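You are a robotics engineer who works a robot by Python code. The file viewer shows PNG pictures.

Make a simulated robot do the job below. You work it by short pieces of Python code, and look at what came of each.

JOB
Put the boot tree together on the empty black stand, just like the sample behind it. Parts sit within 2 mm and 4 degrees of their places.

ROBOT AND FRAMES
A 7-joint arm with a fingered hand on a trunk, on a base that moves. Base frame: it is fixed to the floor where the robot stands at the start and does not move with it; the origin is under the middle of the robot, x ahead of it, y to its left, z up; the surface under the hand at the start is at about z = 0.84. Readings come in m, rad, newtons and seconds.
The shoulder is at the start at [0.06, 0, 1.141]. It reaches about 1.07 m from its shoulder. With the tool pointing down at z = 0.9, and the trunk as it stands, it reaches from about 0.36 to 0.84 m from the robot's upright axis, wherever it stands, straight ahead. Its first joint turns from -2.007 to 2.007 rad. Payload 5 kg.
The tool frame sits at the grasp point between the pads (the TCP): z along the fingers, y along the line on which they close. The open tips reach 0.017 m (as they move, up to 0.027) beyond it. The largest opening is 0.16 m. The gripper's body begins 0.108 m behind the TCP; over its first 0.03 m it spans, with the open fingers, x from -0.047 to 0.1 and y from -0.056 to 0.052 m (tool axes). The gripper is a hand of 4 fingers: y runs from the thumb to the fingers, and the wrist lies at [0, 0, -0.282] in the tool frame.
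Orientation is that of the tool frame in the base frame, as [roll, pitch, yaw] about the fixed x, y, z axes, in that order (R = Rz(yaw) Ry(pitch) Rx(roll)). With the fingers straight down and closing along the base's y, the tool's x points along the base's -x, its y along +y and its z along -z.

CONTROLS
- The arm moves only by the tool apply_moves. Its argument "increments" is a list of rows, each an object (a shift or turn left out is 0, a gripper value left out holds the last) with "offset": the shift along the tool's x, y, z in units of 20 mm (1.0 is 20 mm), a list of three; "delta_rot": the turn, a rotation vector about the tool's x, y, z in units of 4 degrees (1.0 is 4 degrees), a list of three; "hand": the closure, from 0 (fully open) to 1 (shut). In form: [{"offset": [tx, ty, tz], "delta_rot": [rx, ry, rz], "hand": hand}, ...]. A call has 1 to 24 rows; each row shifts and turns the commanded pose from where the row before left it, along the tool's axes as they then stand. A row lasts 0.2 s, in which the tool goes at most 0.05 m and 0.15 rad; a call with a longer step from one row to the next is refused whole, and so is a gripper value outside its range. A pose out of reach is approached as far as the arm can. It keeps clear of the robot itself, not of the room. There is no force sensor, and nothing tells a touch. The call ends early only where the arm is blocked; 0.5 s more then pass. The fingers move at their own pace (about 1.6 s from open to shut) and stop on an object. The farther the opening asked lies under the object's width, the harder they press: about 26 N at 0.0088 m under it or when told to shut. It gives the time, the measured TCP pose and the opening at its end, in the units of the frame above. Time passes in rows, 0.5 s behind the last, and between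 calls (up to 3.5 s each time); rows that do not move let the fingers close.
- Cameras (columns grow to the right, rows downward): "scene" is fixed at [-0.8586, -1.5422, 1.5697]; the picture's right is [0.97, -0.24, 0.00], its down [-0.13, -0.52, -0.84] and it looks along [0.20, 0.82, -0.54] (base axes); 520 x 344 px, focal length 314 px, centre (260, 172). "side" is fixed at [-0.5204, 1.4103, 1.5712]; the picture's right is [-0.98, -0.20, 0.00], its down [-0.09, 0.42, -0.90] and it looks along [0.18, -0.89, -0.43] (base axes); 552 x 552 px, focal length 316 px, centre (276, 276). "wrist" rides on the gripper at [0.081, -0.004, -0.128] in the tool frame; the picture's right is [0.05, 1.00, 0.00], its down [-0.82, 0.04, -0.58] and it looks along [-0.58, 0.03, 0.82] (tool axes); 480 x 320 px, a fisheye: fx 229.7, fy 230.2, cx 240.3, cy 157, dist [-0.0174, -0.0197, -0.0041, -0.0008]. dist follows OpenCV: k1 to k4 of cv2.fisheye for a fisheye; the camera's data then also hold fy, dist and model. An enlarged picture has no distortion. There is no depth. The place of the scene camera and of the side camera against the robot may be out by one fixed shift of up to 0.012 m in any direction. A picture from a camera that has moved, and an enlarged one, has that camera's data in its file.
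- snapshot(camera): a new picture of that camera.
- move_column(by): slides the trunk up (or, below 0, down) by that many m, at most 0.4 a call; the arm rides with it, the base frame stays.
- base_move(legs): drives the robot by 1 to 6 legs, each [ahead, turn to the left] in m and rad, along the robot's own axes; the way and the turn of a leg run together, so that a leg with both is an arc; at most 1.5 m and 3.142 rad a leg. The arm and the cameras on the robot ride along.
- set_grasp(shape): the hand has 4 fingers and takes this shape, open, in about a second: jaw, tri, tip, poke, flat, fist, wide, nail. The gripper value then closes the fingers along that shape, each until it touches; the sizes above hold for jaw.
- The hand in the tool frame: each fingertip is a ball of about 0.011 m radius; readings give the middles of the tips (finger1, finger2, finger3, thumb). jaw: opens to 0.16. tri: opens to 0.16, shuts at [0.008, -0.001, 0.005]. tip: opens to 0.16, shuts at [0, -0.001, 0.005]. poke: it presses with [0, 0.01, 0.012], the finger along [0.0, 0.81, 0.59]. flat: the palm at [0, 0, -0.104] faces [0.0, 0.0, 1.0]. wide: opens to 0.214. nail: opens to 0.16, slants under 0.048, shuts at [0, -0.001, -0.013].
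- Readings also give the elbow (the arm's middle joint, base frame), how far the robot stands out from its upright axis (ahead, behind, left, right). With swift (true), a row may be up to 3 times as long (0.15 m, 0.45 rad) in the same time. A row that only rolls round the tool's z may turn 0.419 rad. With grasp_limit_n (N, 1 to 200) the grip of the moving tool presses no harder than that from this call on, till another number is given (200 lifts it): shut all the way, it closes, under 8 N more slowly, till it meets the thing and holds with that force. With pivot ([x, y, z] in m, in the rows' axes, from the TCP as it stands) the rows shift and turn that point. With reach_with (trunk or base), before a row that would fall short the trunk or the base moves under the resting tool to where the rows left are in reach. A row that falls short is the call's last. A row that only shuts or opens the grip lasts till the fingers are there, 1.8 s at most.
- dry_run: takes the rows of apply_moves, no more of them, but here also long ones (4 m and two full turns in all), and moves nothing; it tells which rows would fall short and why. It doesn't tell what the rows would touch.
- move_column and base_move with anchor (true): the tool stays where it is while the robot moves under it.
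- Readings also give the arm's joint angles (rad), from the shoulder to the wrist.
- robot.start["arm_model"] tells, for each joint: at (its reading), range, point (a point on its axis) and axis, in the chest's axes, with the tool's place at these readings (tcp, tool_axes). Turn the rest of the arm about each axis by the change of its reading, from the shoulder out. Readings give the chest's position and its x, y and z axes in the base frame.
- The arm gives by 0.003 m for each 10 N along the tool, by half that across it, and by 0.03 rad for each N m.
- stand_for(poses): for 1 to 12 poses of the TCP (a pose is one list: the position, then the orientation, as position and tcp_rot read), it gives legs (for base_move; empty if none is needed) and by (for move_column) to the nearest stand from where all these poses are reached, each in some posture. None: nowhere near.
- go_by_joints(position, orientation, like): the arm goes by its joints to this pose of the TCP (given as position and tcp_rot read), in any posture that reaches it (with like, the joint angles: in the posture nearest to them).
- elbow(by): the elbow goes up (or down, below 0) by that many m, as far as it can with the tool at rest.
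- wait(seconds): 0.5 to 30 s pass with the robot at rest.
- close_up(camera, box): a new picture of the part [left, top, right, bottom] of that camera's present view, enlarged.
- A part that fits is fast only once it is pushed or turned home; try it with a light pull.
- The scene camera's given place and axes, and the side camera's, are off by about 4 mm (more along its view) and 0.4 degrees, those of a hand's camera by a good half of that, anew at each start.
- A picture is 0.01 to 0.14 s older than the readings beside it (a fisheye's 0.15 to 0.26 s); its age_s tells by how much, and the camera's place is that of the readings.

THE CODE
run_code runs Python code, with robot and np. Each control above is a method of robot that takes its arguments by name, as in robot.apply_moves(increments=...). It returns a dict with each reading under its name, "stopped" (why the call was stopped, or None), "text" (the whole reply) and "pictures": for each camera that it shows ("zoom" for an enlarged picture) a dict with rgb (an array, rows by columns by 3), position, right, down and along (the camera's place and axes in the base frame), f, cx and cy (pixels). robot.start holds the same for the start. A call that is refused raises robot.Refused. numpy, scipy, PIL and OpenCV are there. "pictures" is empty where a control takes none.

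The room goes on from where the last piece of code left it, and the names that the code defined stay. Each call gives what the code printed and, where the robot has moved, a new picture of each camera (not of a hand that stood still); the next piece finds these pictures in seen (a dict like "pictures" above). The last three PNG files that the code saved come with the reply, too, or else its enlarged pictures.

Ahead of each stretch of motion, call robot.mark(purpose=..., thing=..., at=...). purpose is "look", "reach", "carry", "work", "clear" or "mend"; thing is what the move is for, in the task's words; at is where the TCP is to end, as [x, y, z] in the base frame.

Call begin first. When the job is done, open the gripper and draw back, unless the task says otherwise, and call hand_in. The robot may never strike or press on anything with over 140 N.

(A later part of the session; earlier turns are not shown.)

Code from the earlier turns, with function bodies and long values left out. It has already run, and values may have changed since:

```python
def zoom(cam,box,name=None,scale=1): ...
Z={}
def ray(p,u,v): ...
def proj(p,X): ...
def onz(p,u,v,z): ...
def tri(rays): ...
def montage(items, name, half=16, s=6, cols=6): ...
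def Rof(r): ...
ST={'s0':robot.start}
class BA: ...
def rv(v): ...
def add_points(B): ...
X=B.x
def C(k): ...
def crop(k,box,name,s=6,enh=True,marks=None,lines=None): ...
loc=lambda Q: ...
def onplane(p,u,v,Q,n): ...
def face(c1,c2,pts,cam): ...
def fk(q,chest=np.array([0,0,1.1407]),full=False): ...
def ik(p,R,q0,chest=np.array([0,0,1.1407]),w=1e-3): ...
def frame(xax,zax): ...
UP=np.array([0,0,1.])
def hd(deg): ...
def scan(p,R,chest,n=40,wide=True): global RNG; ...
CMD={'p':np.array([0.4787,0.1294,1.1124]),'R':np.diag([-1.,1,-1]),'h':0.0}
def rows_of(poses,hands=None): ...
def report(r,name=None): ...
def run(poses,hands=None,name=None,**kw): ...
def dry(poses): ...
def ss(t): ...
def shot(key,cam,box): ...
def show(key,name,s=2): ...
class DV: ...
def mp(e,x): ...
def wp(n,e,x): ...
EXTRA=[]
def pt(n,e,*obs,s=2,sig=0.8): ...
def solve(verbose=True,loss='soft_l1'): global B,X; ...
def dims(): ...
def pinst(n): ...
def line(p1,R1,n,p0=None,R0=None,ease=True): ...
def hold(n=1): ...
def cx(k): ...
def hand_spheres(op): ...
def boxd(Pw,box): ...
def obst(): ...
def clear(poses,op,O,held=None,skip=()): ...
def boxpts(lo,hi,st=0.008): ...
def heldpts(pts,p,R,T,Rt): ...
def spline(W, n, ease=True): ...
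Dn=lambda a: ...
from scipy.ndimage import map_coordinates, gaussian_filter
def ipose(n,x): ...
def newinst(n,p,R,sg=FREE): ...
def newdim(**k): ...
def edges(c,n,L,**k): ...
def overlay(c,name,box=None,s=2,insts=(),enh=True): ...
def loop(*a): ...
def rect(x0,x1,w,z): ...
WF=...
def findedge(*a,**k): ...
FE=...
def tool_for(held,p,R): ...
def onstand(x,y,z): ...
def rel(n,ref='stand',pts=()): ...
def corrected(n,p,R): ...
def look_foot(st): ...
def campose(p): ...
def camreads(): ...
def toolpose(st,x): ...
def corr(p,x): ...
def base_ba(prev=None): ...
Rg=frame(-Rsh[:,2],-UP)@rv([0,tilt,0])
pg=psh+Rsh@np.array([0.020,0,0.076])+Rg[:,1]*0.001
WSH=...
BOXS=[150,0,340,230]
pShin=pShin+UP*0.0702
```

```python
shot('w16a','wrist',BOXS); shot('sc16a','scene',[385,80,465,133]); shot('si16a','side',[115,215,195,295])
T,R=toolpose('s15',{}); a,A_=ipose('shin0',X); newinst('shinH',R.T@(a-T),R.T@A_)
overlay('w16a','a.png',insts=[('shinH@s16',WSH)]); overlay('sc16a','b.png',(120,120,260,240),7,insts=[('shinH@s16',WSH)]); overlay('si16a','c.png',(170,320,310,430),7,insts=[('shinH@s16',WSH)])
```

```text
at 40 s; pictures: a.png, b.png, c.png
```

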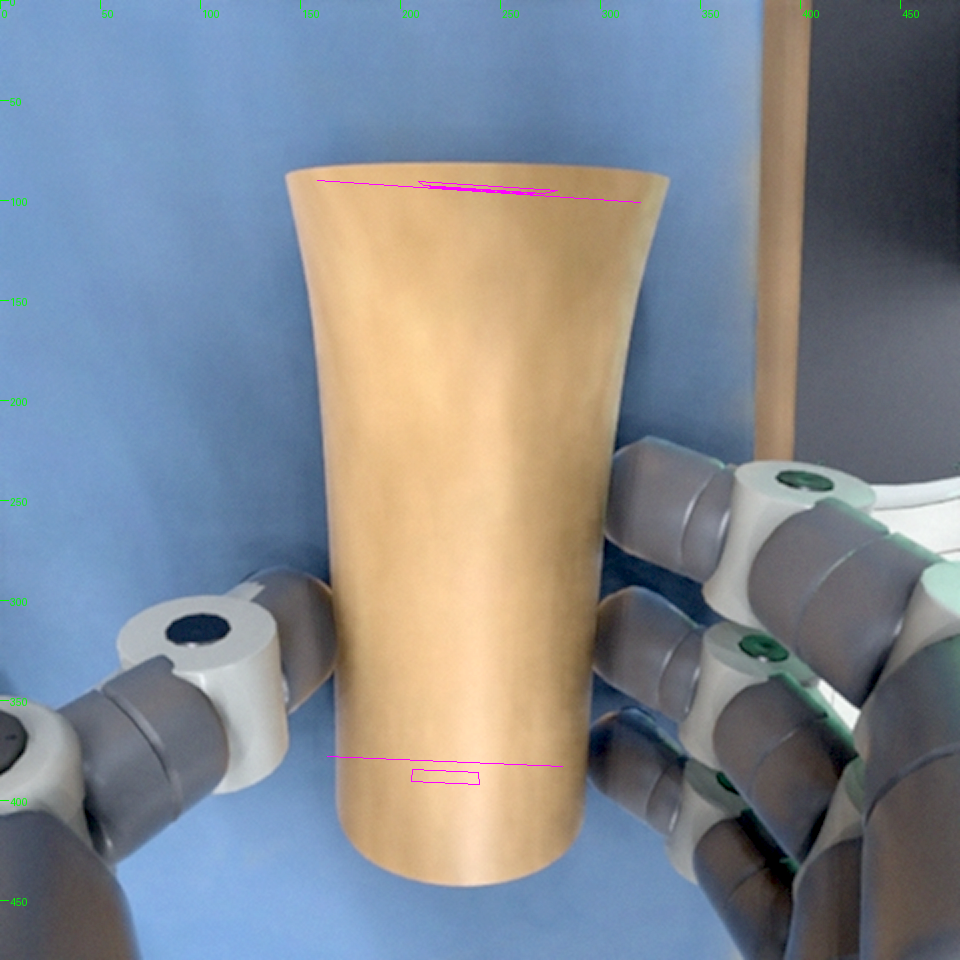

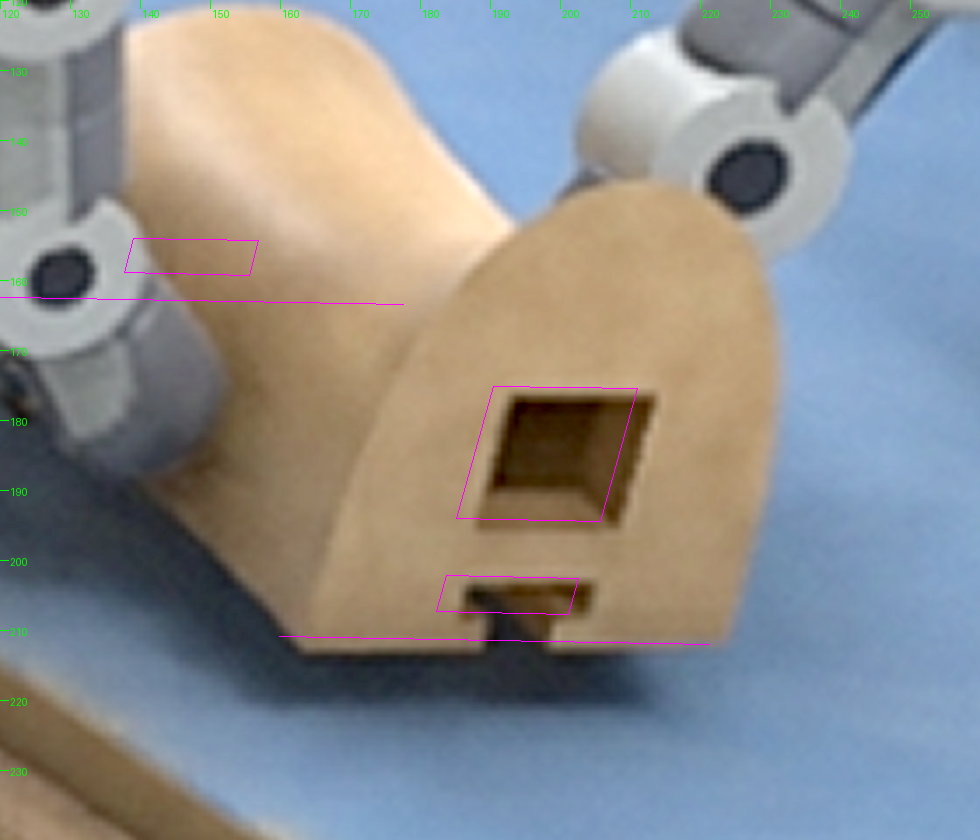

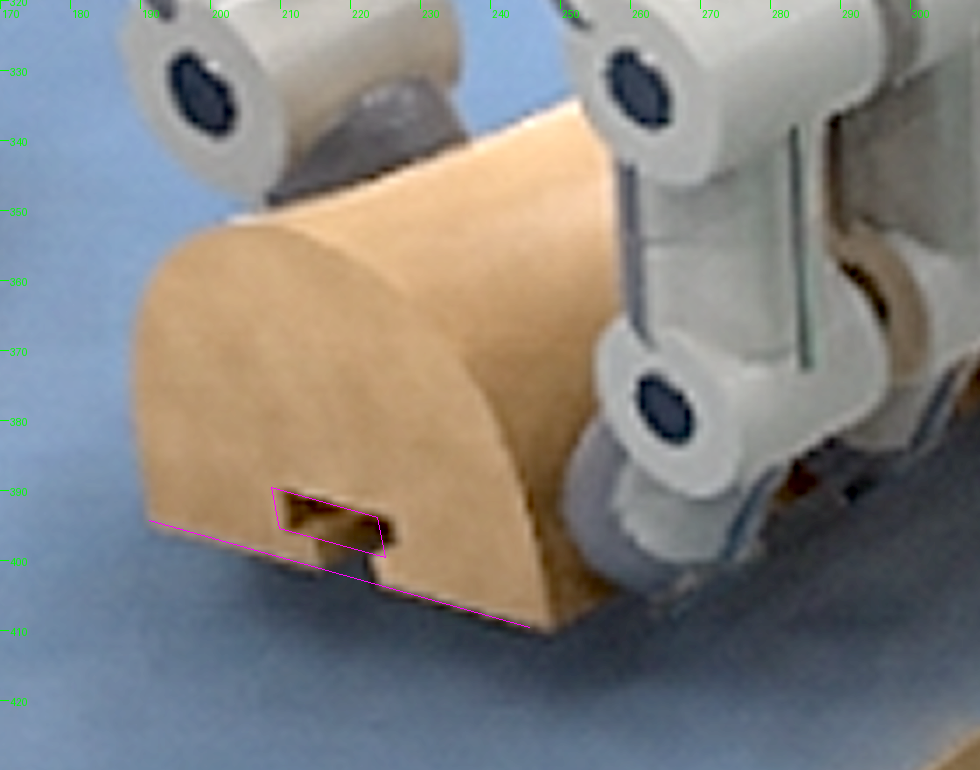

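```python
def snap(c,q,w=3.0):
    # q: Nx2 polyline in picture; returns edge points found along the normals
    if 'lg' not in Z[c]: Z[c]['lg']=np.sqrt(Z[c]['rgb'].astype(np.float32)+1)
    im=Z[c]['lg']; H,W=im.shape[:2]; tg=np.gradient(q,axis=0); tg/=np.linalg.norm(tg,axis=1)[:,None]; s=np.arange(-w-1.5,w+1.51,0.25); out=[]
    for a,d in zip(q,tg):
        if min(a[0],a[1],W-a[0],H-a[1])<w+2: continue
        nr=np.array([-d[1],d[0]]); G=a+np.arange(-1.5,1.6,.75)[:,None,None]*d+s[None,:,None]*nr
        pr=np.stack([map_coordinates(im[:,:,k],[G[...,1]-.5,G[...,0]-.5],order=1,mode='nearest').mean(0) for k in range(3)],1)
        g=np.linalg.norm(np.gradient(gaussian_filter(pr,(2,0)),axis=0),axis=1); i=6+np.argmax(g[6:-6]); den=g[i-1]-2*g[i]+g[i+1]
        if den<0 and g[i]>=max(g[i-1],g[i+1]): out.append(a+nr*(s[i]+0.125*(g[i-1]-g[i+1])/den))
    return np.array(out)
def resample(q,n):
    q=np.array(q,float); s=np.r_[0,np.cumsum(np.linalg.norm(np.diff(q,axis=0),axis=1))]
    from scipy.interpolate import CubicSpline
    return CubicSpline(s,q)(np.linspace(0,s[-1],n))
def toplane(c,n,q,z):
    p,R=ipose(n,X); return np.array([R.T@(onplane(C(c),u,v,p+R[:,2]*z*1e-3,R[:,2])-p)*1000 for u,v in q])
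def fitrim(P2,x0):
    # symmetric rim r(theta) about (x0,0)
    th=np.arctan2(np.abs(P2[:,1]),P2[:,0]-x0); r=np.hypot(P2[:,0]-x0,P2[:,1]); co=np.linalg.lstsq(np.cos(np.outer(th,np.arange(7))),r,rcond=None)[0]
    print('rim rms',np.std(np.cos(np.outer(th,np.arange(7)))@co-r).round(3),'th max',th.max().round(2))
    t=np.linspace(-th.max(),th.max(),81); rr=np.cos(np.outer(t,np.arange(7)))@co; return np.c_[x0+rr*np.cos(t),rr*np.sin(t)]
q=snap('w6c',resample(np.array([(131,690),(118,590),(119,490),(150,380),(230,277),(340,218),(460,199),(590,222),(700,292),(770,395),(795,510),(789,610),(772,700)])/2,60),4)
RIMB=fitrim(toplane('w6c','footH@s6',q,X['D fh'][0]),18); print(RIMB[::8].round(1).tolist())
q=snap('si14a',resample(np.array([(388,806),(382,775),(388,742),(408,727),(435,729),(462,750),(484,790),(496,838)])/2,40),2.5)
RIMT=fitrim(toplane('si14a','shin0',q,X['D H'][0]-X['D fh'][0]),12); print(RIMT[::8].round(1).tolist())
CURV=[]
def curve3(rim,z,x): return np.c_[rim,np.full(len(rim),mp('0,0,'+z,x)[2]*1e3)]*1e-3
def addcurve(n,rim,z,c,sl,w=3,sig=0.7,step=3):
    p,R=ipose(n,X); q=proj(C(c),p+curve3(rim,z,X)@R.T); Q=snap(c,q[sl],w)[::step]
    def f(x):
        p,R=ipose(n,x); q=proj(corr(Z[c],x),p+curve3(rim,z,x)@R.T); a=q[:-1]; d=q[1:]-a; L2=(d*d).sum(1)
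        t=np.clip(((Q[:,None]-a)*d).sum(2)/L2,0,1); e=Q[:,None]-a-t[...,None]*d; j=np.argmin((e*e).sum(2),1); e=e[np.arange(len(Q)),j]
        return (e[:,0]*d[j,1]-e[:,1]*d[j,0])/np.sqrt(L2[j])/sig
    lab=f'curve {n} {z} {c} {sl.start}'; EXTRA[:]=[e for e in EXTRA if e[0]!=lab]; EXTRA.append((lab,f)); print(lab,len(Q),(f(X)*sig).round(1))
SB=rect('mx0','mx1','mw','0'); SS=[('0,fw,0','0,nw,0'),('0,-fw,0','0,-nw,0'),('hd,hw,0','hd,-hw,0')]; STp=[('0,sw,H-fh','0,nw,H-fh'),('0,-sw,H-fh','0,-nw,H-fh'),('hd,hw,H-fh','hd,-hw,H-fh')]
edges('sc14a','shin0',SB+SS,w=2,sig=0.4); edges('si14a','shin0',STp,w=2,sig=0.4)
for e,u,v in [('mx1,-mw,0',193,176.3),('mx1,mw,0',213.7,176),('mx0,mw,0',208.3,195),('mx0,-mw,0',187.7,195.2),('0,-fw,0',163,213.4),('0,fw,0',223.5,212.3)]: pt('shinH@s16',e,('sc16a',u,v),s=1)
for e,u,v in [('0,sw,H-fh',191.5,395.5),('0,-sw,H-fh',248.3,410.5),('hd,hw,H-fh',210,390),('hd,-hw,H-fh',225.7,394)]: pt('shinH@s16',e,('si16a',u,v),s=1)
edges('sc13b','footS',FE[:5]+[('tx0,tw,fh','tx1,tw,fh'),('tx0,tw,fh','tx0,-tw,fh')],w=2,sig=0.4)
EXTRA.append(('footS on stand',lambda x:(ipose('footS',x)[0][2]-ipose('stand',x)[0][2])/2e-4))
edges('w10c','footS',[('0,fw,fh','0,14,fh'),('0,-fw,fh','0,-14,fh'),('tx1,tw,fh','tx1,-tw,fh')],w=8,add=False)
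EXTRA.append(('footS peg',lambda x:np.array([(ipose('stand',x)[1].T@(wp('footS',e,x)-ipose('stand',x)[0]))[1] for e in('38,0,0','92,0,0')])/3e-4))
solve(); dims(); rel('footS')
addcurve('shin0',RIMB,'0','w14a',slice(12,69),w=6); addcurve('shin0',RIMT,'H-fh','w14a',slice(14,67),w=6)
addcurve('shinH@s16',RIMB,'0','w16a',slice(12,69),w=6); addcurve('shinH@s16',RIMT,'H-fh','w16a',slice(14,67),w=6)
def rimlines(rim,z): return [(f'{a[0]},{a[1]},{z}',f'{b[0]},{b[1]},{z}') for a,b in zip(rim[:-1:2],rim[2::2])]
WSH2=WSH+rimlines(RIMB,'0')+rimlines(RIMT,'H-fh')
overlay('w16a','a.png',insts=[('shinH@s16',WSH2)]); overlay('w14a','b.png',insts=[('shin0',WSH2)]); overlay('sc16a','c.png',(120,120,260,240),7,insts=[('shinH@s16',WSH2)])
```

```text
rim rms 0.084 th max 2.14
[[0.7, -27.1], [14.2, -26.9], [25.7, -26.1], [38.6, -23.7], [54.0, -16.4], [62.9, 0.0], [54.0, 16.4], [38.6, 23.7], [25.7, 26.1], [14.2, 26.9], [0.7, 27.1]]
rim rms 0.436 th max 1.9
[[1.8, -30.2], [13.6, -29.6], [24.4, -26.7], [33.6, -20.4], [39.6, -11.0], [43.1, 0.0], [39.6, 11.0], [33.6, 20.4], [24.4, 26.7], [13.6, 29.6], [1.8, 30.2]]
sc14a shin0 [(0.1, -0.2, 0.03), (-0.4, -0.5, 0.03), (0.0, 0.3, 0.06), (0.4, -1.1, 0.14), (-0.0, -0.4, 0.07), (0.3, 0.1, 0.11), (-0.2, -0.2, 0.03)]
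si14a shin0 [(0.5, -0.2, 0.02), (-0.5, -0.2, 0.02), (0.2, -0.1, 0.08)]
sc13b footS [(-0.4, -0.7, 0.16), (0.3, -0.1, 0.07), (-0.3, 0.5, 0.06), (0.4, -0.4, 0.16), (0.8, -0.2, 0.12), (0.7, 0.1, 0.05), (-0.2, 0.2, 0.03)]
w10c footS [(8.0, 0.0, 0.0), (-8.0, -0.1, 0.06), (7.3, -0.4, 0.08)]
cost 124.16505356139527 n 730 vars 227
  big prior pose s2 [-0.5  0.2 -1.1 -0.2 -0.6  2.5]
  big stand sL,sW,0 sc1 [ 0.7 -3. ]
  big sastand -sL,-sW,0 sc1 [ 0.7 -2.5]
  big stand px0+cs,-pw+cs,ph sc1 [2.8 0.3]
sL=139.1(0.3), sW=49.0(0.2), sT=11.9(0.4), lx0=-12.2(0.4), lx1=42.4(0.4), lw=9.9(0.1), lh=13.3(0.3), c=1.4(0.1), px0=-110.1(0.4), px1=-96.4(0.4), pw=7.8(0.1), ph=15.5(0.5), fh=70.1(0.2), fw=27.0(0.1), fb=25.7(0.6), nw=4.3(0.1), nd=3.7(0.1), hw=8.3(0.1), hd=8.7(0.2), tx0=15.8(0.2), tx1=33.9(0.1), tw=8.9(0.0), th=12.8(0.1), H=190.3(0.4), sw=29.7(0.2), mx0=16.3(0.3), mx1=34.1(0.3), mw=9.1(0.1), bw=26.0(0.6), ox0=16.1(0.6), ox1=29.7(0.6), ow=8.1(0.4), kt=14.6(0.1), rw=8.1(0.1), rn=4.0(0.3), rd0=4.4(0.3), rd1=9.0(0.3), kx=-64.8(0.3), cz=3.0(0.1), cs=1.4(0.1), toex=171.4(0.6), toez=16.2(2.8), sW2=49.4(0.2)
footS in stand mm [-50.55  -0.48   0.16] deg [ 0.01 -0.    0.34] []
curve shin0 0 w14a 12 16 [ 0.1  0.4 -3.3 -3.9 -4.3 -4.4 -4.3 -3.9 -3.3 -2.8 -2.4 -2.1 -1.5 -0.2 -2.2 -2.1]
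curve shin0 H-fh w14a 14 18 [ 2.3  1.6  0.9  0.9  1.2  1.  -0.  -1.6 -3.  -3.3 -2.6 -1.3 -0.5 -0.5 -1.3 -2.1 -2.1 -1.8]
curve shinH@s16 0 w16a 12 17 [ 0.3 -2.5 -3.1 -3.4 -3.4 -3.4 -3.5 -3.6 -3.5 -3.  -2.7 -2.2 -1.4 -1.8  1.3  0.4 -2.1]
curve shinH@s16 H-fh w16a 14 18 [ 2.4  1.6  1.1  1.5  1.9  1.7  0.7 -0.9 -2.2 -2.6 -2.  -0.9 -0.1 -0.2 -1.  -1.9 -2.2 -1.8]
at 40 s; pictures: a.png, b.png, c.png
```

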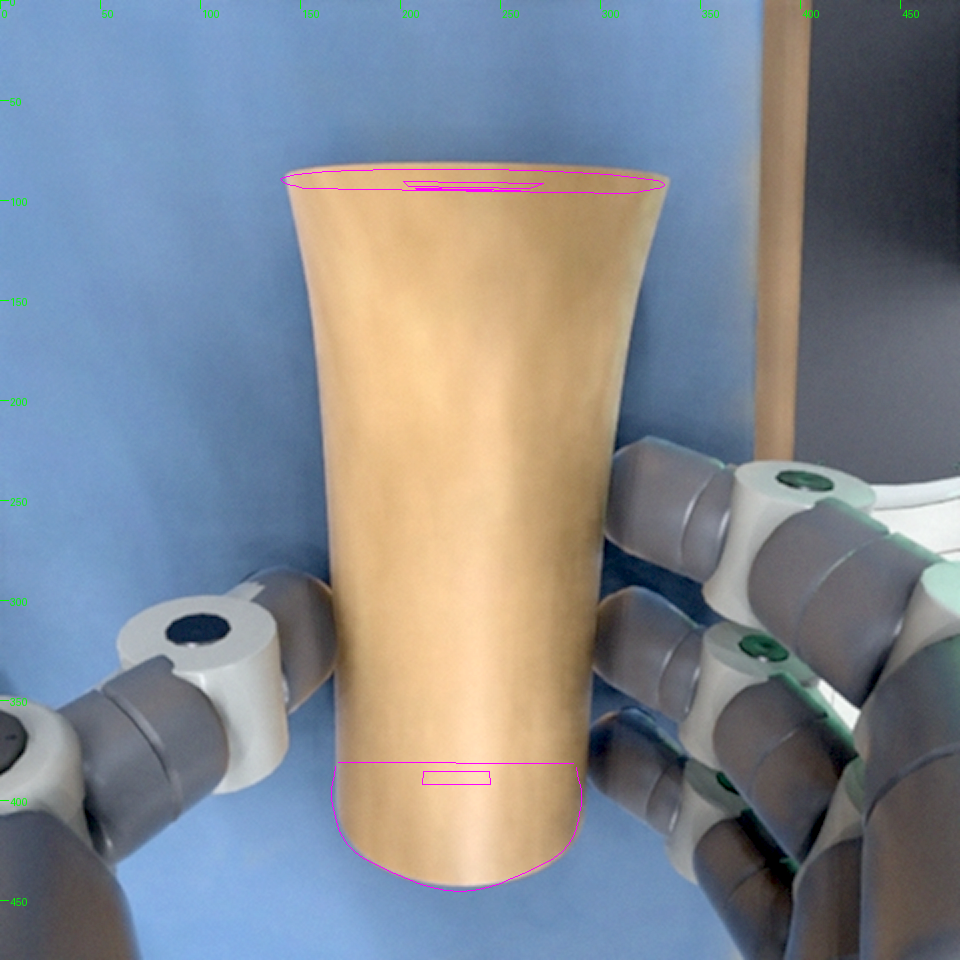

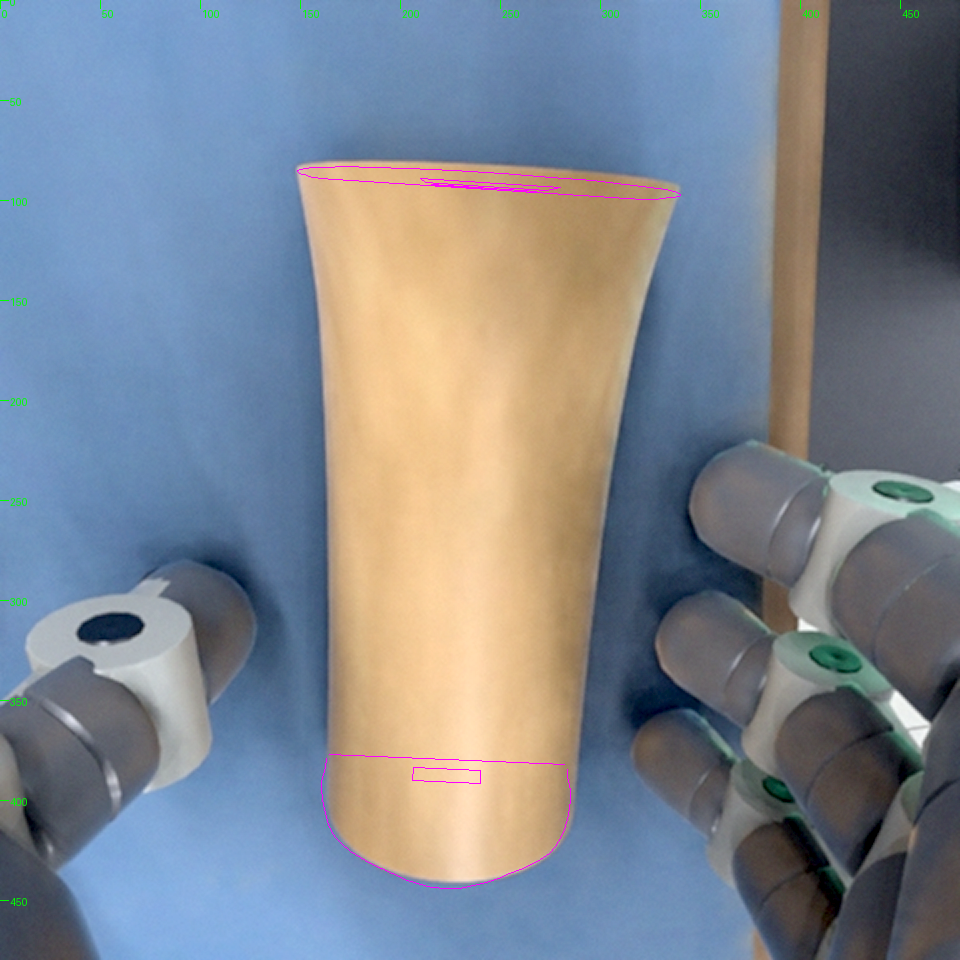

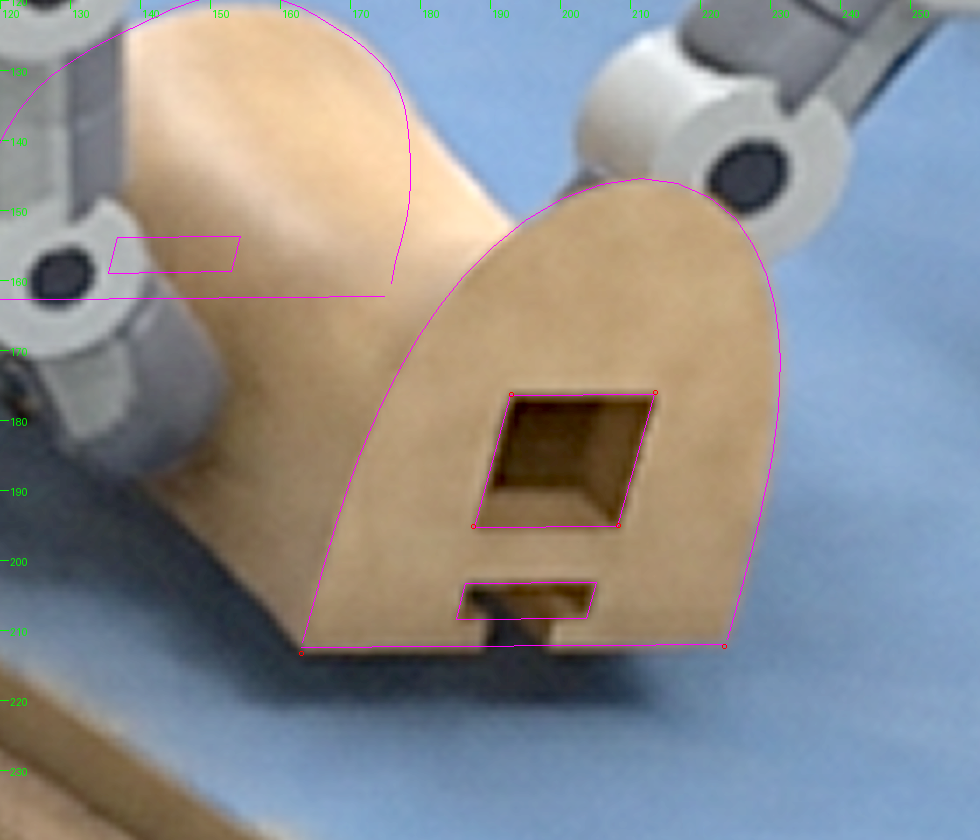

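```python
edges('sc16a','shinH@s16',SB+SS,w=2,sig=0.4); edges('si16a','shinH@s16',STp,w=2,sig=0.4)
solve(False)
for it in range(2):
    p,R=ipose('shin0',X); q=snap('w14a',proj(C('w14a'),p+curve3(RIMT,'H-fh',X)@R.T)[12:69],4)
    P2=toplane('w14a','shin0',q,X['D H'][0]-X['D fh'][0]); P2=np.r_[P2,[[0,29.7,0],[0,-29.7,0]]*3]
    RIMT=fitrim(P2,12)
    addcurve('shin0',RIMB,'0','w14a',slice(14,67),w=4,sig=1); addcurve('shin0',RIMT,'H-fh','w14a',slice(14,67),w=4,sig=1)
    addcurve('shinH@s16',RIMB,'0','w16a',slice(14,67),w=4,sig=1); addcurve('shinH@s16',RIMT,'H-fh','w16a',slice(14,67),w=4,sig=1)
    solve(it==1)
print(RIMT[::8].round(1).tolist()); pinst('shinH'); dims()
WSH2=WSH+rimlines(RIMB,'0')+rimlines(RIMT,'H-fh')
def onfoot(x,y,z):
    p,R=ipose('footS',X); return p+R@np.array([x,y,z])*1e-3,R
pT,RT=tool_for('shinH',*onfoot(0,0,70.1+18)); print(pT,RT)
```

```text
sc16a shinH@s16 [(0.3, 0.1, 0.03), (-0.3, -0.0, 0.03), (-0.2, 0.5, 0.07), (0.7, 0.1, 0.01), (-0.5, -0.5, 0.17), (0.5, -0.0, 0.01), (-0.1, -0.4, 0.1)]
si16a shinH@s16 [(-0.1, -0.0, 0.07), (0.1, 0.1, 0.02), (-0.3, 0.3, 0.1)]
rim rms 0.077 th max 1.95
curve shin0 0 w14a 14 17 [-0.3  0.2  0.4 -0.9  0.4 -0.2 -0.4 -0.4 -0.4 -0.2 -0.1  0.   0.1  0.   0.  -1.4 -0.2]
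curve shin0 H-fh w14a 14 18 [ 0.3  0.4  0.1  0.   0.1  0.1  0.   0.  -0.   0.1 -0.   0.  -0.  -0.  -0.2 -0.2 -0.2 -0.5]
curve shinH@s16 0 w16a 14 16 [-2.2 -0.7 -0.2 -0.2  0.  -0.   0.   0.  -0.  -0.2 -0.4 -0.4 -0.3  0.3  0.3 -0.5]
curve shinH@s16 H-fh w16a 14 18 [-0.1 -0.2 -0.3 -0.   0.1  0.2  0.2  0.2  0.2  0.1  0.1 -0.  -0.1 -0.1 -0.1 -0.3 -0.4 -0.2]
rim rms 0.107 th max 1.95
curve shin0 0 w14a 14 17 [-0.4  0.4  1.4  0.9  0.  -0.3 -0.5 -0.4 -0.3 -0.1  0.   0.   0.1  0.1  0.1 -1.7 -0. ]
curve shin0 H-fh w14a 14 18 [ 0.4  0.5  0.2  0.1  0.2  0.1  0.   0.  -0.   0.1 -0.  -0.  -0.1 -0.1 -0.2 -0.3 -0.3 -0.6]
curve shinH@s16 0 w16a 14 16 [-1.8 -0.4 -0.1 -0.2 -0.1 -0.1  0.   0.  -0.  -0.2 -0.3 -0.3 -0.3  0.3  0.2 -0.7]
curve shinH@s16 H-fh w16a 14 18 [ 0.1 -0.1 -0.2  0.1  0.1  0.2  0.1  0.1  0.1  0.1 -0.  -0.1 -0.2 -0.2 -0.2 -0.5 -0.6 -0.4]
cost 155.68508780504527 n 852 vars 227
  big prior pose s2 [-0.4  0.3 -1.  -0.1 -0.9  2.9]
  big stand sL,sW,0 sc1 [ 0.8 -2.9]
  big sastand -sL,-sW,0 sc1 [ 0.8 -2.6]
  big stand px0+cs,-pw+cs,ph sc1 [2.9 0.3]
  big curve shin0 0 w14a 12 2.68763116403055
  big curve shinH@s16 0 w16a 12 4.654488276079186
[[-0.0, -29.7], [12.2, -29.5], [23.4, -27.1], [33.2, -21.0], [39.6, -11.4], [41.7, 0.0], [39.6, 11.4], [33.2, 21.0], [23.4, 27.1], [12.2, 29.5], [-0.0, 29.7]]
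shinH [ 0.075  -0.003   0.0248] x [ 0.0641  0.013  -0.9979] z [-0.9972  0.0405 -0.0635] hdg x 11.50 z 177.67 sd [5.3 2.  1.9 0.3 0.3 0.5]
sL=138.8(0.3), sW=48.9(0.2), sT=11.8(0.4), lx0=-12.2(0.4), lx1=42.4(0.4), lw=9.9(0.1), lh=13.3(0.3), c=1.4(0.1), px0=-110.0(0.4), px1=-96.2(0.4), pw=7.8(0.1), ph=15.5(0.5), fh=70.0(0.2), fw=27.0(0.1), fb=25.7(0.6), nw=4.3(0.1), nd=3.7(0.1), hw=8.3(0.1), hd=8.8(0.1), tx0=15.8(0.2), tx1=33.8(0.1), tw=8.9(0.0), th=12.8(0.1), H=189.8(0.3), sw=29.6(0.2), mx0=16.2(0.2), mx1=34.1(0.2), mw=9.1(0.1), bw=25.9(0.6), ox0=16.0(0.6), ox1=29.6(0.6), ow=8.1(0.4), kt=14.6(0.1), rw=8.1(0.1), rn=4.0(0.3), rd0=4.4(0.3), rd1=8.9(0.3), kx=-64.6(0.3), cz=3.0(0.1), cs=1.4(0.1), toex=171.0(0.5), toez=16.2(2.8), sW2=49.4(0.2)
[ 0.6991 -0.0291  1.0279] [[ 0.0421  0.9988 -0.0247]
 [ 0.0625 -0.0273 -0.9977]
 [-0.9972  0.0404 -0.0636]]
at 40 s; pictures: none, as the robot has not moved
```

```python
EXTRA[:]=[e for e in EXTRA if not e[0].endswith('w14a 12') and not e[0].endswith('w16a 12')]
def obst2():
    O=obst(); del O['shin']
    O['foot']=[(*ipose('footS',X),[0,-.033,0],[.068,.033,.0702]),(*ipose('footS',X),[.015,-.01,0],[.035,.01,.083]),(*ipose('footS',X),[.068,-.035,0],[.10,.035,.06]),(*ipose('footS',X),[.10,-.033,0],[.135,.033,.046]),(*ipose('footS',X),[.135,-.022,0],[.171,.022,.033])]
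    return O
O=obst2()
def Rpt(psi,th): return Dn(psi)@rv([0,-np.radians(th),0])
shinpts=np.r_[boxpts([0,-.03,0],[.045,.03,.12]),boxpts([0,-.027,0],[.063,.027,.035])]
HS=heldpts(shinpts,*ipose('shinH',X),np.zeros(3),np.eye(3))
A1=spline([(0.12,[0.447,0.012,0.925],Rpt(268,-2)),(0.3,[0.465,0.07,0.99],Rpt(303,0)),(0.52,[0.535,0.13,1.05],Rpt(346,3)),(0.76,[0.625,0.13,1.085],Rpt(391,14)),(1,[0.685,0.095,1.085],Rpt(430,38))],24,ease=False)
sv=dict(CMD); CMD['p'],CMD['R']=A1[-1]
A2=spline([(0.33,[0.705,0.05,1.07],Rpt(445,66)),(0.6,[0.705,0.005,1.05],RT),(0.85,pT+[0.002,0.003,0.007],RT),(1,pT,RT)],13,ease=False)
CMD.update(sv)
clear(A1+A2,0.052,O,HS)
rows=rows_of(A1+A2); print([round(float(np.linalg.norm(a['delta_rot'])*np.radians(4)),3) for a in rows])
print(robot.dry_run(increments=rows_of(A1[1::2]+A2[1::2]+[A2[-1],(pT-UP*0.022,RT)]))['text'])
q=np.array(ST['s16']['joint angles'])
for i,(p,R) in enumerate(A1+A2):
    q,e=ik(p,R,q)
    if i%4==0 or i==36: print(i,q.round(2),round(e,4))
```

```text
hand-key 10@36; hand-sample 20@26; hand-heel 55@32; hand-table 17@0; hand-foot 29@36; held-key 36@6; held-table 14@0; held-foot 5@36
[0.09, 0.09, 0.096, 0.142, 0.142, 0.142, 0.142, 0.142, 0.142, 0.142, 0.142, 0.142, 0.141, 0.14, 0.14, 0.14, 0.14, 0.14, 0.136, 0.138, 0.138, 0.138, 0.138, 0.138, 0.129, 0.129, 0.129, 0.129, 0.108, 0.103, 0.103, 0.082, 0.0, 0.0, 0.0, 0.0, 0.0]
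every row is in reach
fingertips at the last pose, as now bent (base frame): [[0.734, -0.034, 0.977], [0.735, -0.036, 1.007], [0.738, -0.037, 1.037], [0.663, -0.031, 1.004]]
0 [-0.92  0.5  -0.97  2.3   0.44  0.75  2.63] 0.0
4 [-1.01  0.32 -1.    2.25  0.14  0.87  2.41] 0.0
8 [-1.    0.27 -0.87  2.08 -0.02  1.08  1.99] 0.0
12 [-0.82  0.39 -0.71  1.78 -0.09  1.36  1.38] 0.0
16 [-0.61  0.6  -0.55  1.36 -0.3   1.75  0.72] 0.0
20 [-0.54  0.86 -0.49  0.94 -0.69  2.14  0.12] 0.0
24 [-0.58  1.04 -0.55  0.77 -1.02  2.24 -0.33] 0.0
28 [-0.71  1.15 -0.64  0.94 -1.22  2.04 -0.26] 0.0
32 [-0.74  1.26 -0.7   1.08 -1.34  1.93 -0.06] 0.0
36 [-0.72  1.25 -0.68  1.14 -1.33  1.87  0.01] 0.0
at 40 s; pictures: scene, wrist, side
```

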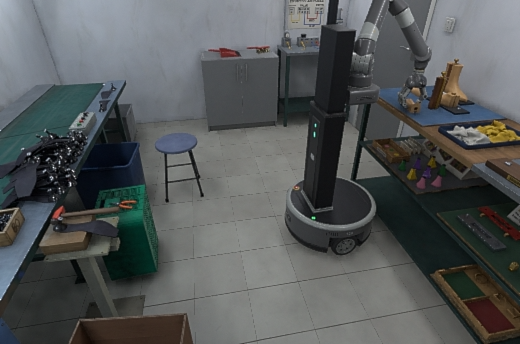

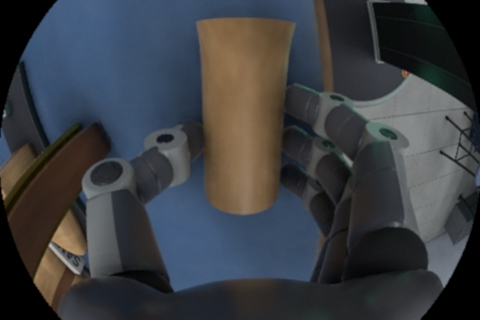

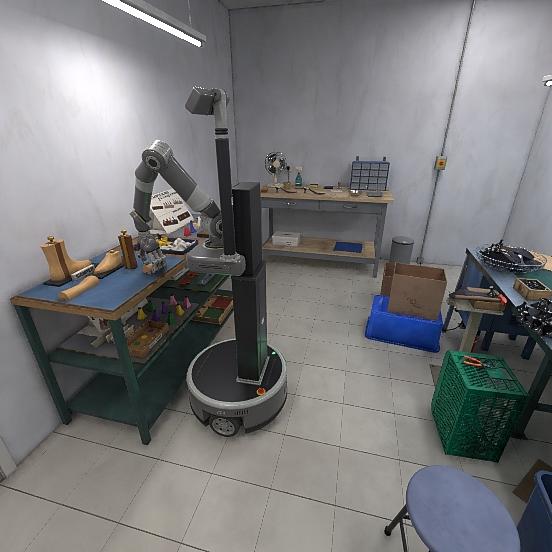

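```python
robot.mark(purpose='carry',thing='shin of the boot tree',at=[float(a) for a in pT-UP*0.018])
r=run(A1,None,'s17'); X['pose s17']=np.zeros(6)
shot('w17a','wrist',BOXS); shot('si17a','side',[60,180,160,280])
overlay('w17a','a.png',insts=[('shinH@s17',WSH2)]); show('si17a','b.png')
```

```text
t 45.2 stopped None pos [0.6849, 0.0965, 1.0857] meas-cmd mm [-0.1  1.5  0.7] mrad [-1.4 -1.7 -3.1] open 0.0509
 q [-0.548, 0.988, -0.483, 0.789, -0.967, 2.241, -0.265] elbow [0.3627, 0.1631, 1.3266] chest [0.0006, 0.0013, 1.1419]
 tips [[0.0302, 0.0343, 0.0059], [0.0005, 0.0361, 0.0057], [-0.0294, 0.04, 0.005], [-0.0003, -0.0362, 0.0037]]
 fk-cmd [0.5 2.2 1.4] [-3.1 -1.7 -2.3]
at 45 s; pictures: scene, wrist, side, a.png, b.png
```

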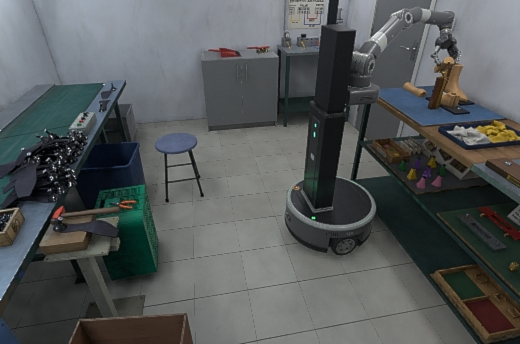

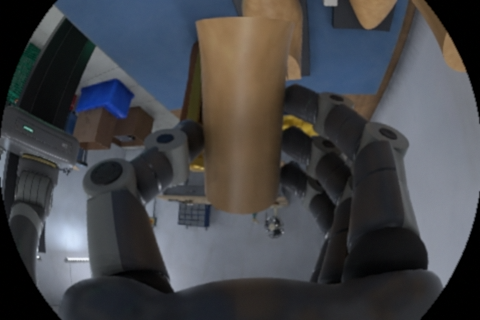

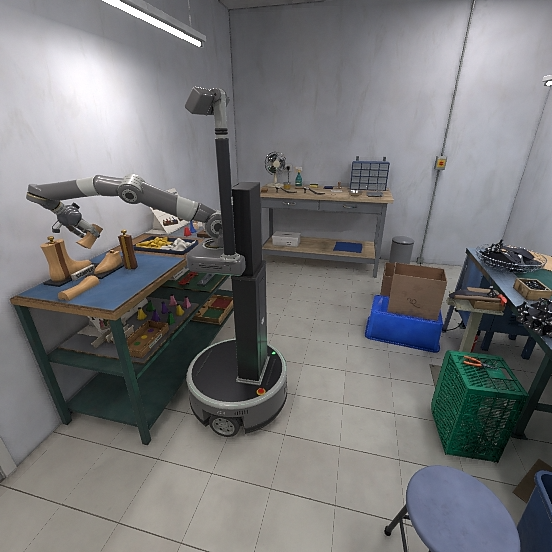

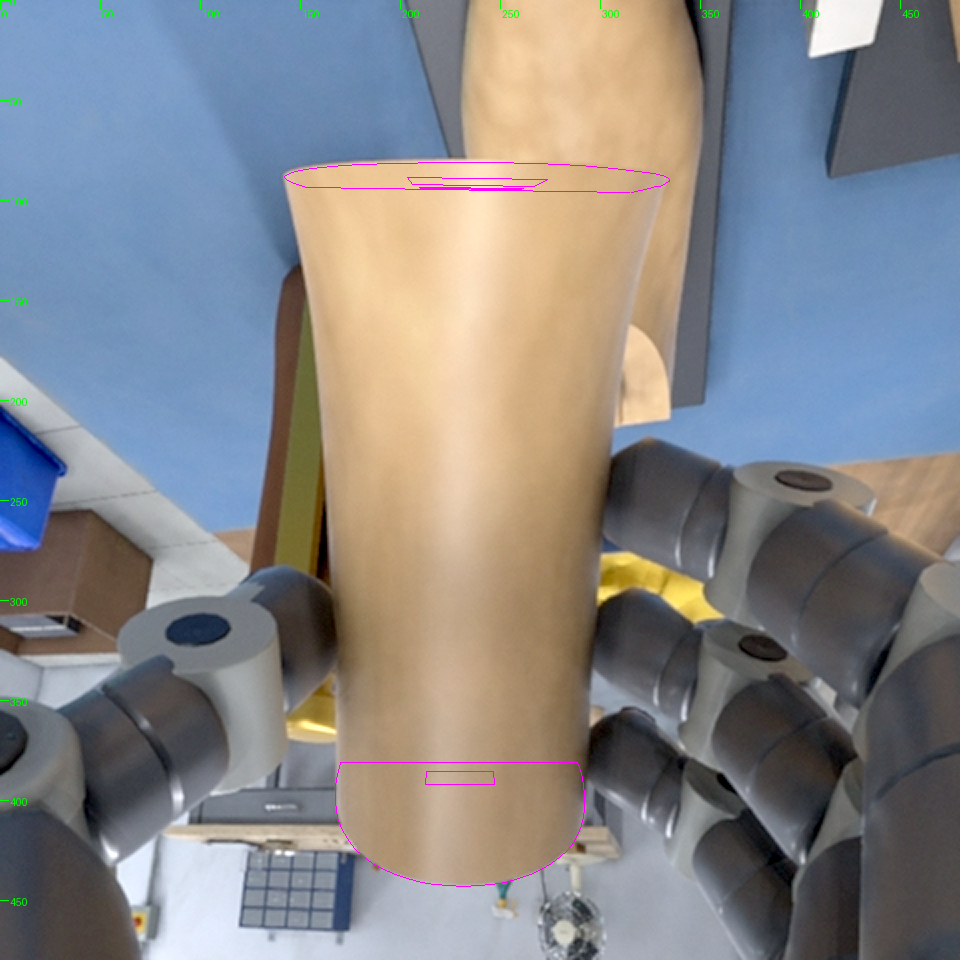

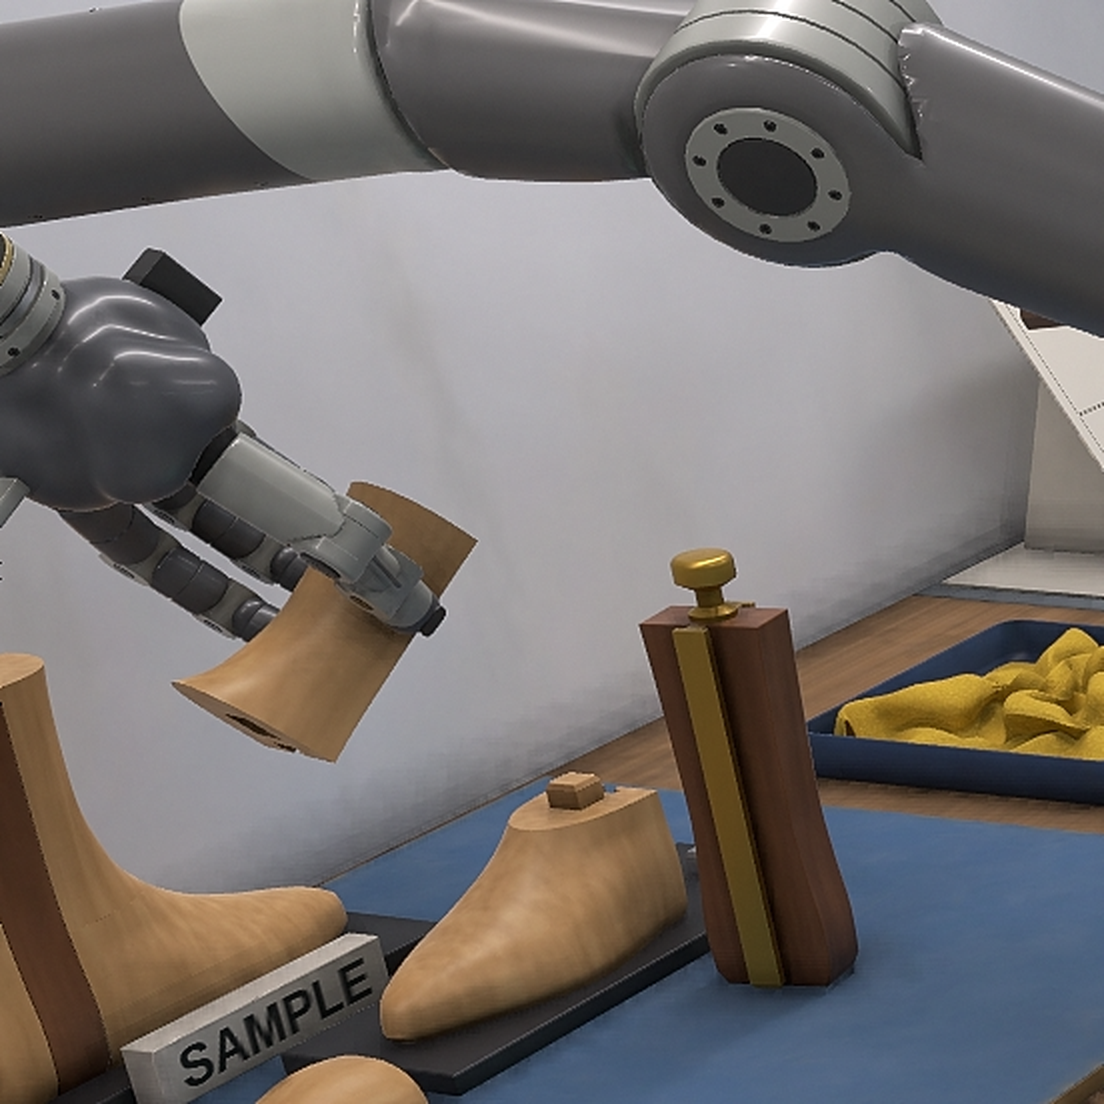

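```python
r=run(A2,None,'s18'); X['pose s18']=np.zeros(6)
```

```text
t 48.1 stopped None pos [0.6994, -0.0312, 1.0278] meas-cmd mm [ 0.3 -2.1 -0.1] mrad [ 0.9 -2.8 -3.3] open 0.0504
 q [-0.712, 1.244, -0.66, 1.136, -1.346, 1.878, 0.019] elbow [0.3601, 0.2299, 1.2369] chest [0.0005, 0.0011, 1.1419]
 tips [[0.0299, 0.034, 0.0068], [0.0005, 0.0361, 0.0057], [-0.0294, 0.04, 0.005], [-0.0003, -0.0362, 0.0037]]
 fk-cmd [ 0.9 -0.1  1.3] [-0.1 -3.9 -0.7]
at 48 s; pictures: scene, wrist, side
```

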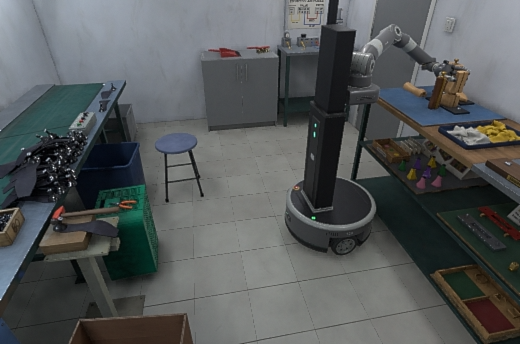

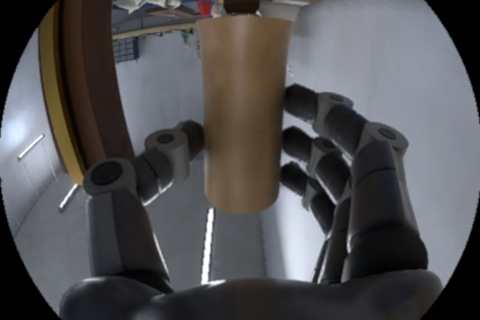

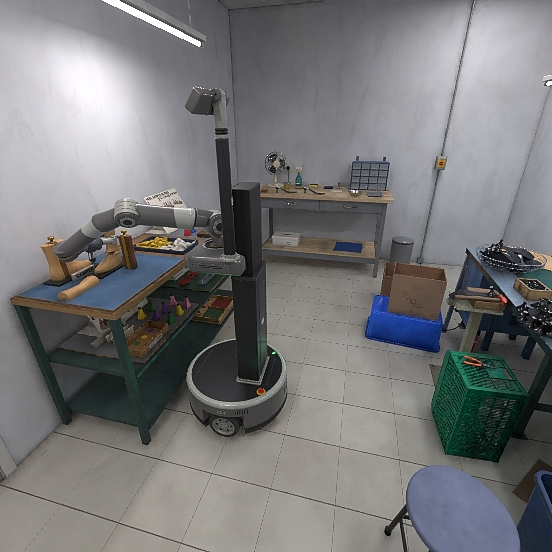

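```python
def look_shin(s):
    shot(f'w{s}a','wrist',BOXS); shot(f'w{s}b','wrist',[185,0,305,70]); shot(f'sc{s}a','scene',[415,62,502,120]); shot(f'si{s}a','side',[75,215,155,295])
look_shin(18)
WF2=WF+rimlines(RIMB,'fh'); WSH3=WSH2+[('0,nw,0','0,nw,H-fh'),('0,-nw,0','0,-nw,H-fh')]
I_=[('shinH@s18',WSH3),('footS',WF2)]
overlay('w18b','a.png',insts=I_); overlay('sc18a','b.png',(170,40,360,260),4.5,insts=I_); overlay('si18a','c.png',(150,60,380,320),4,insts=I_)
```

```text
at 48 s; pictures: a.png, b.png, c.png
```

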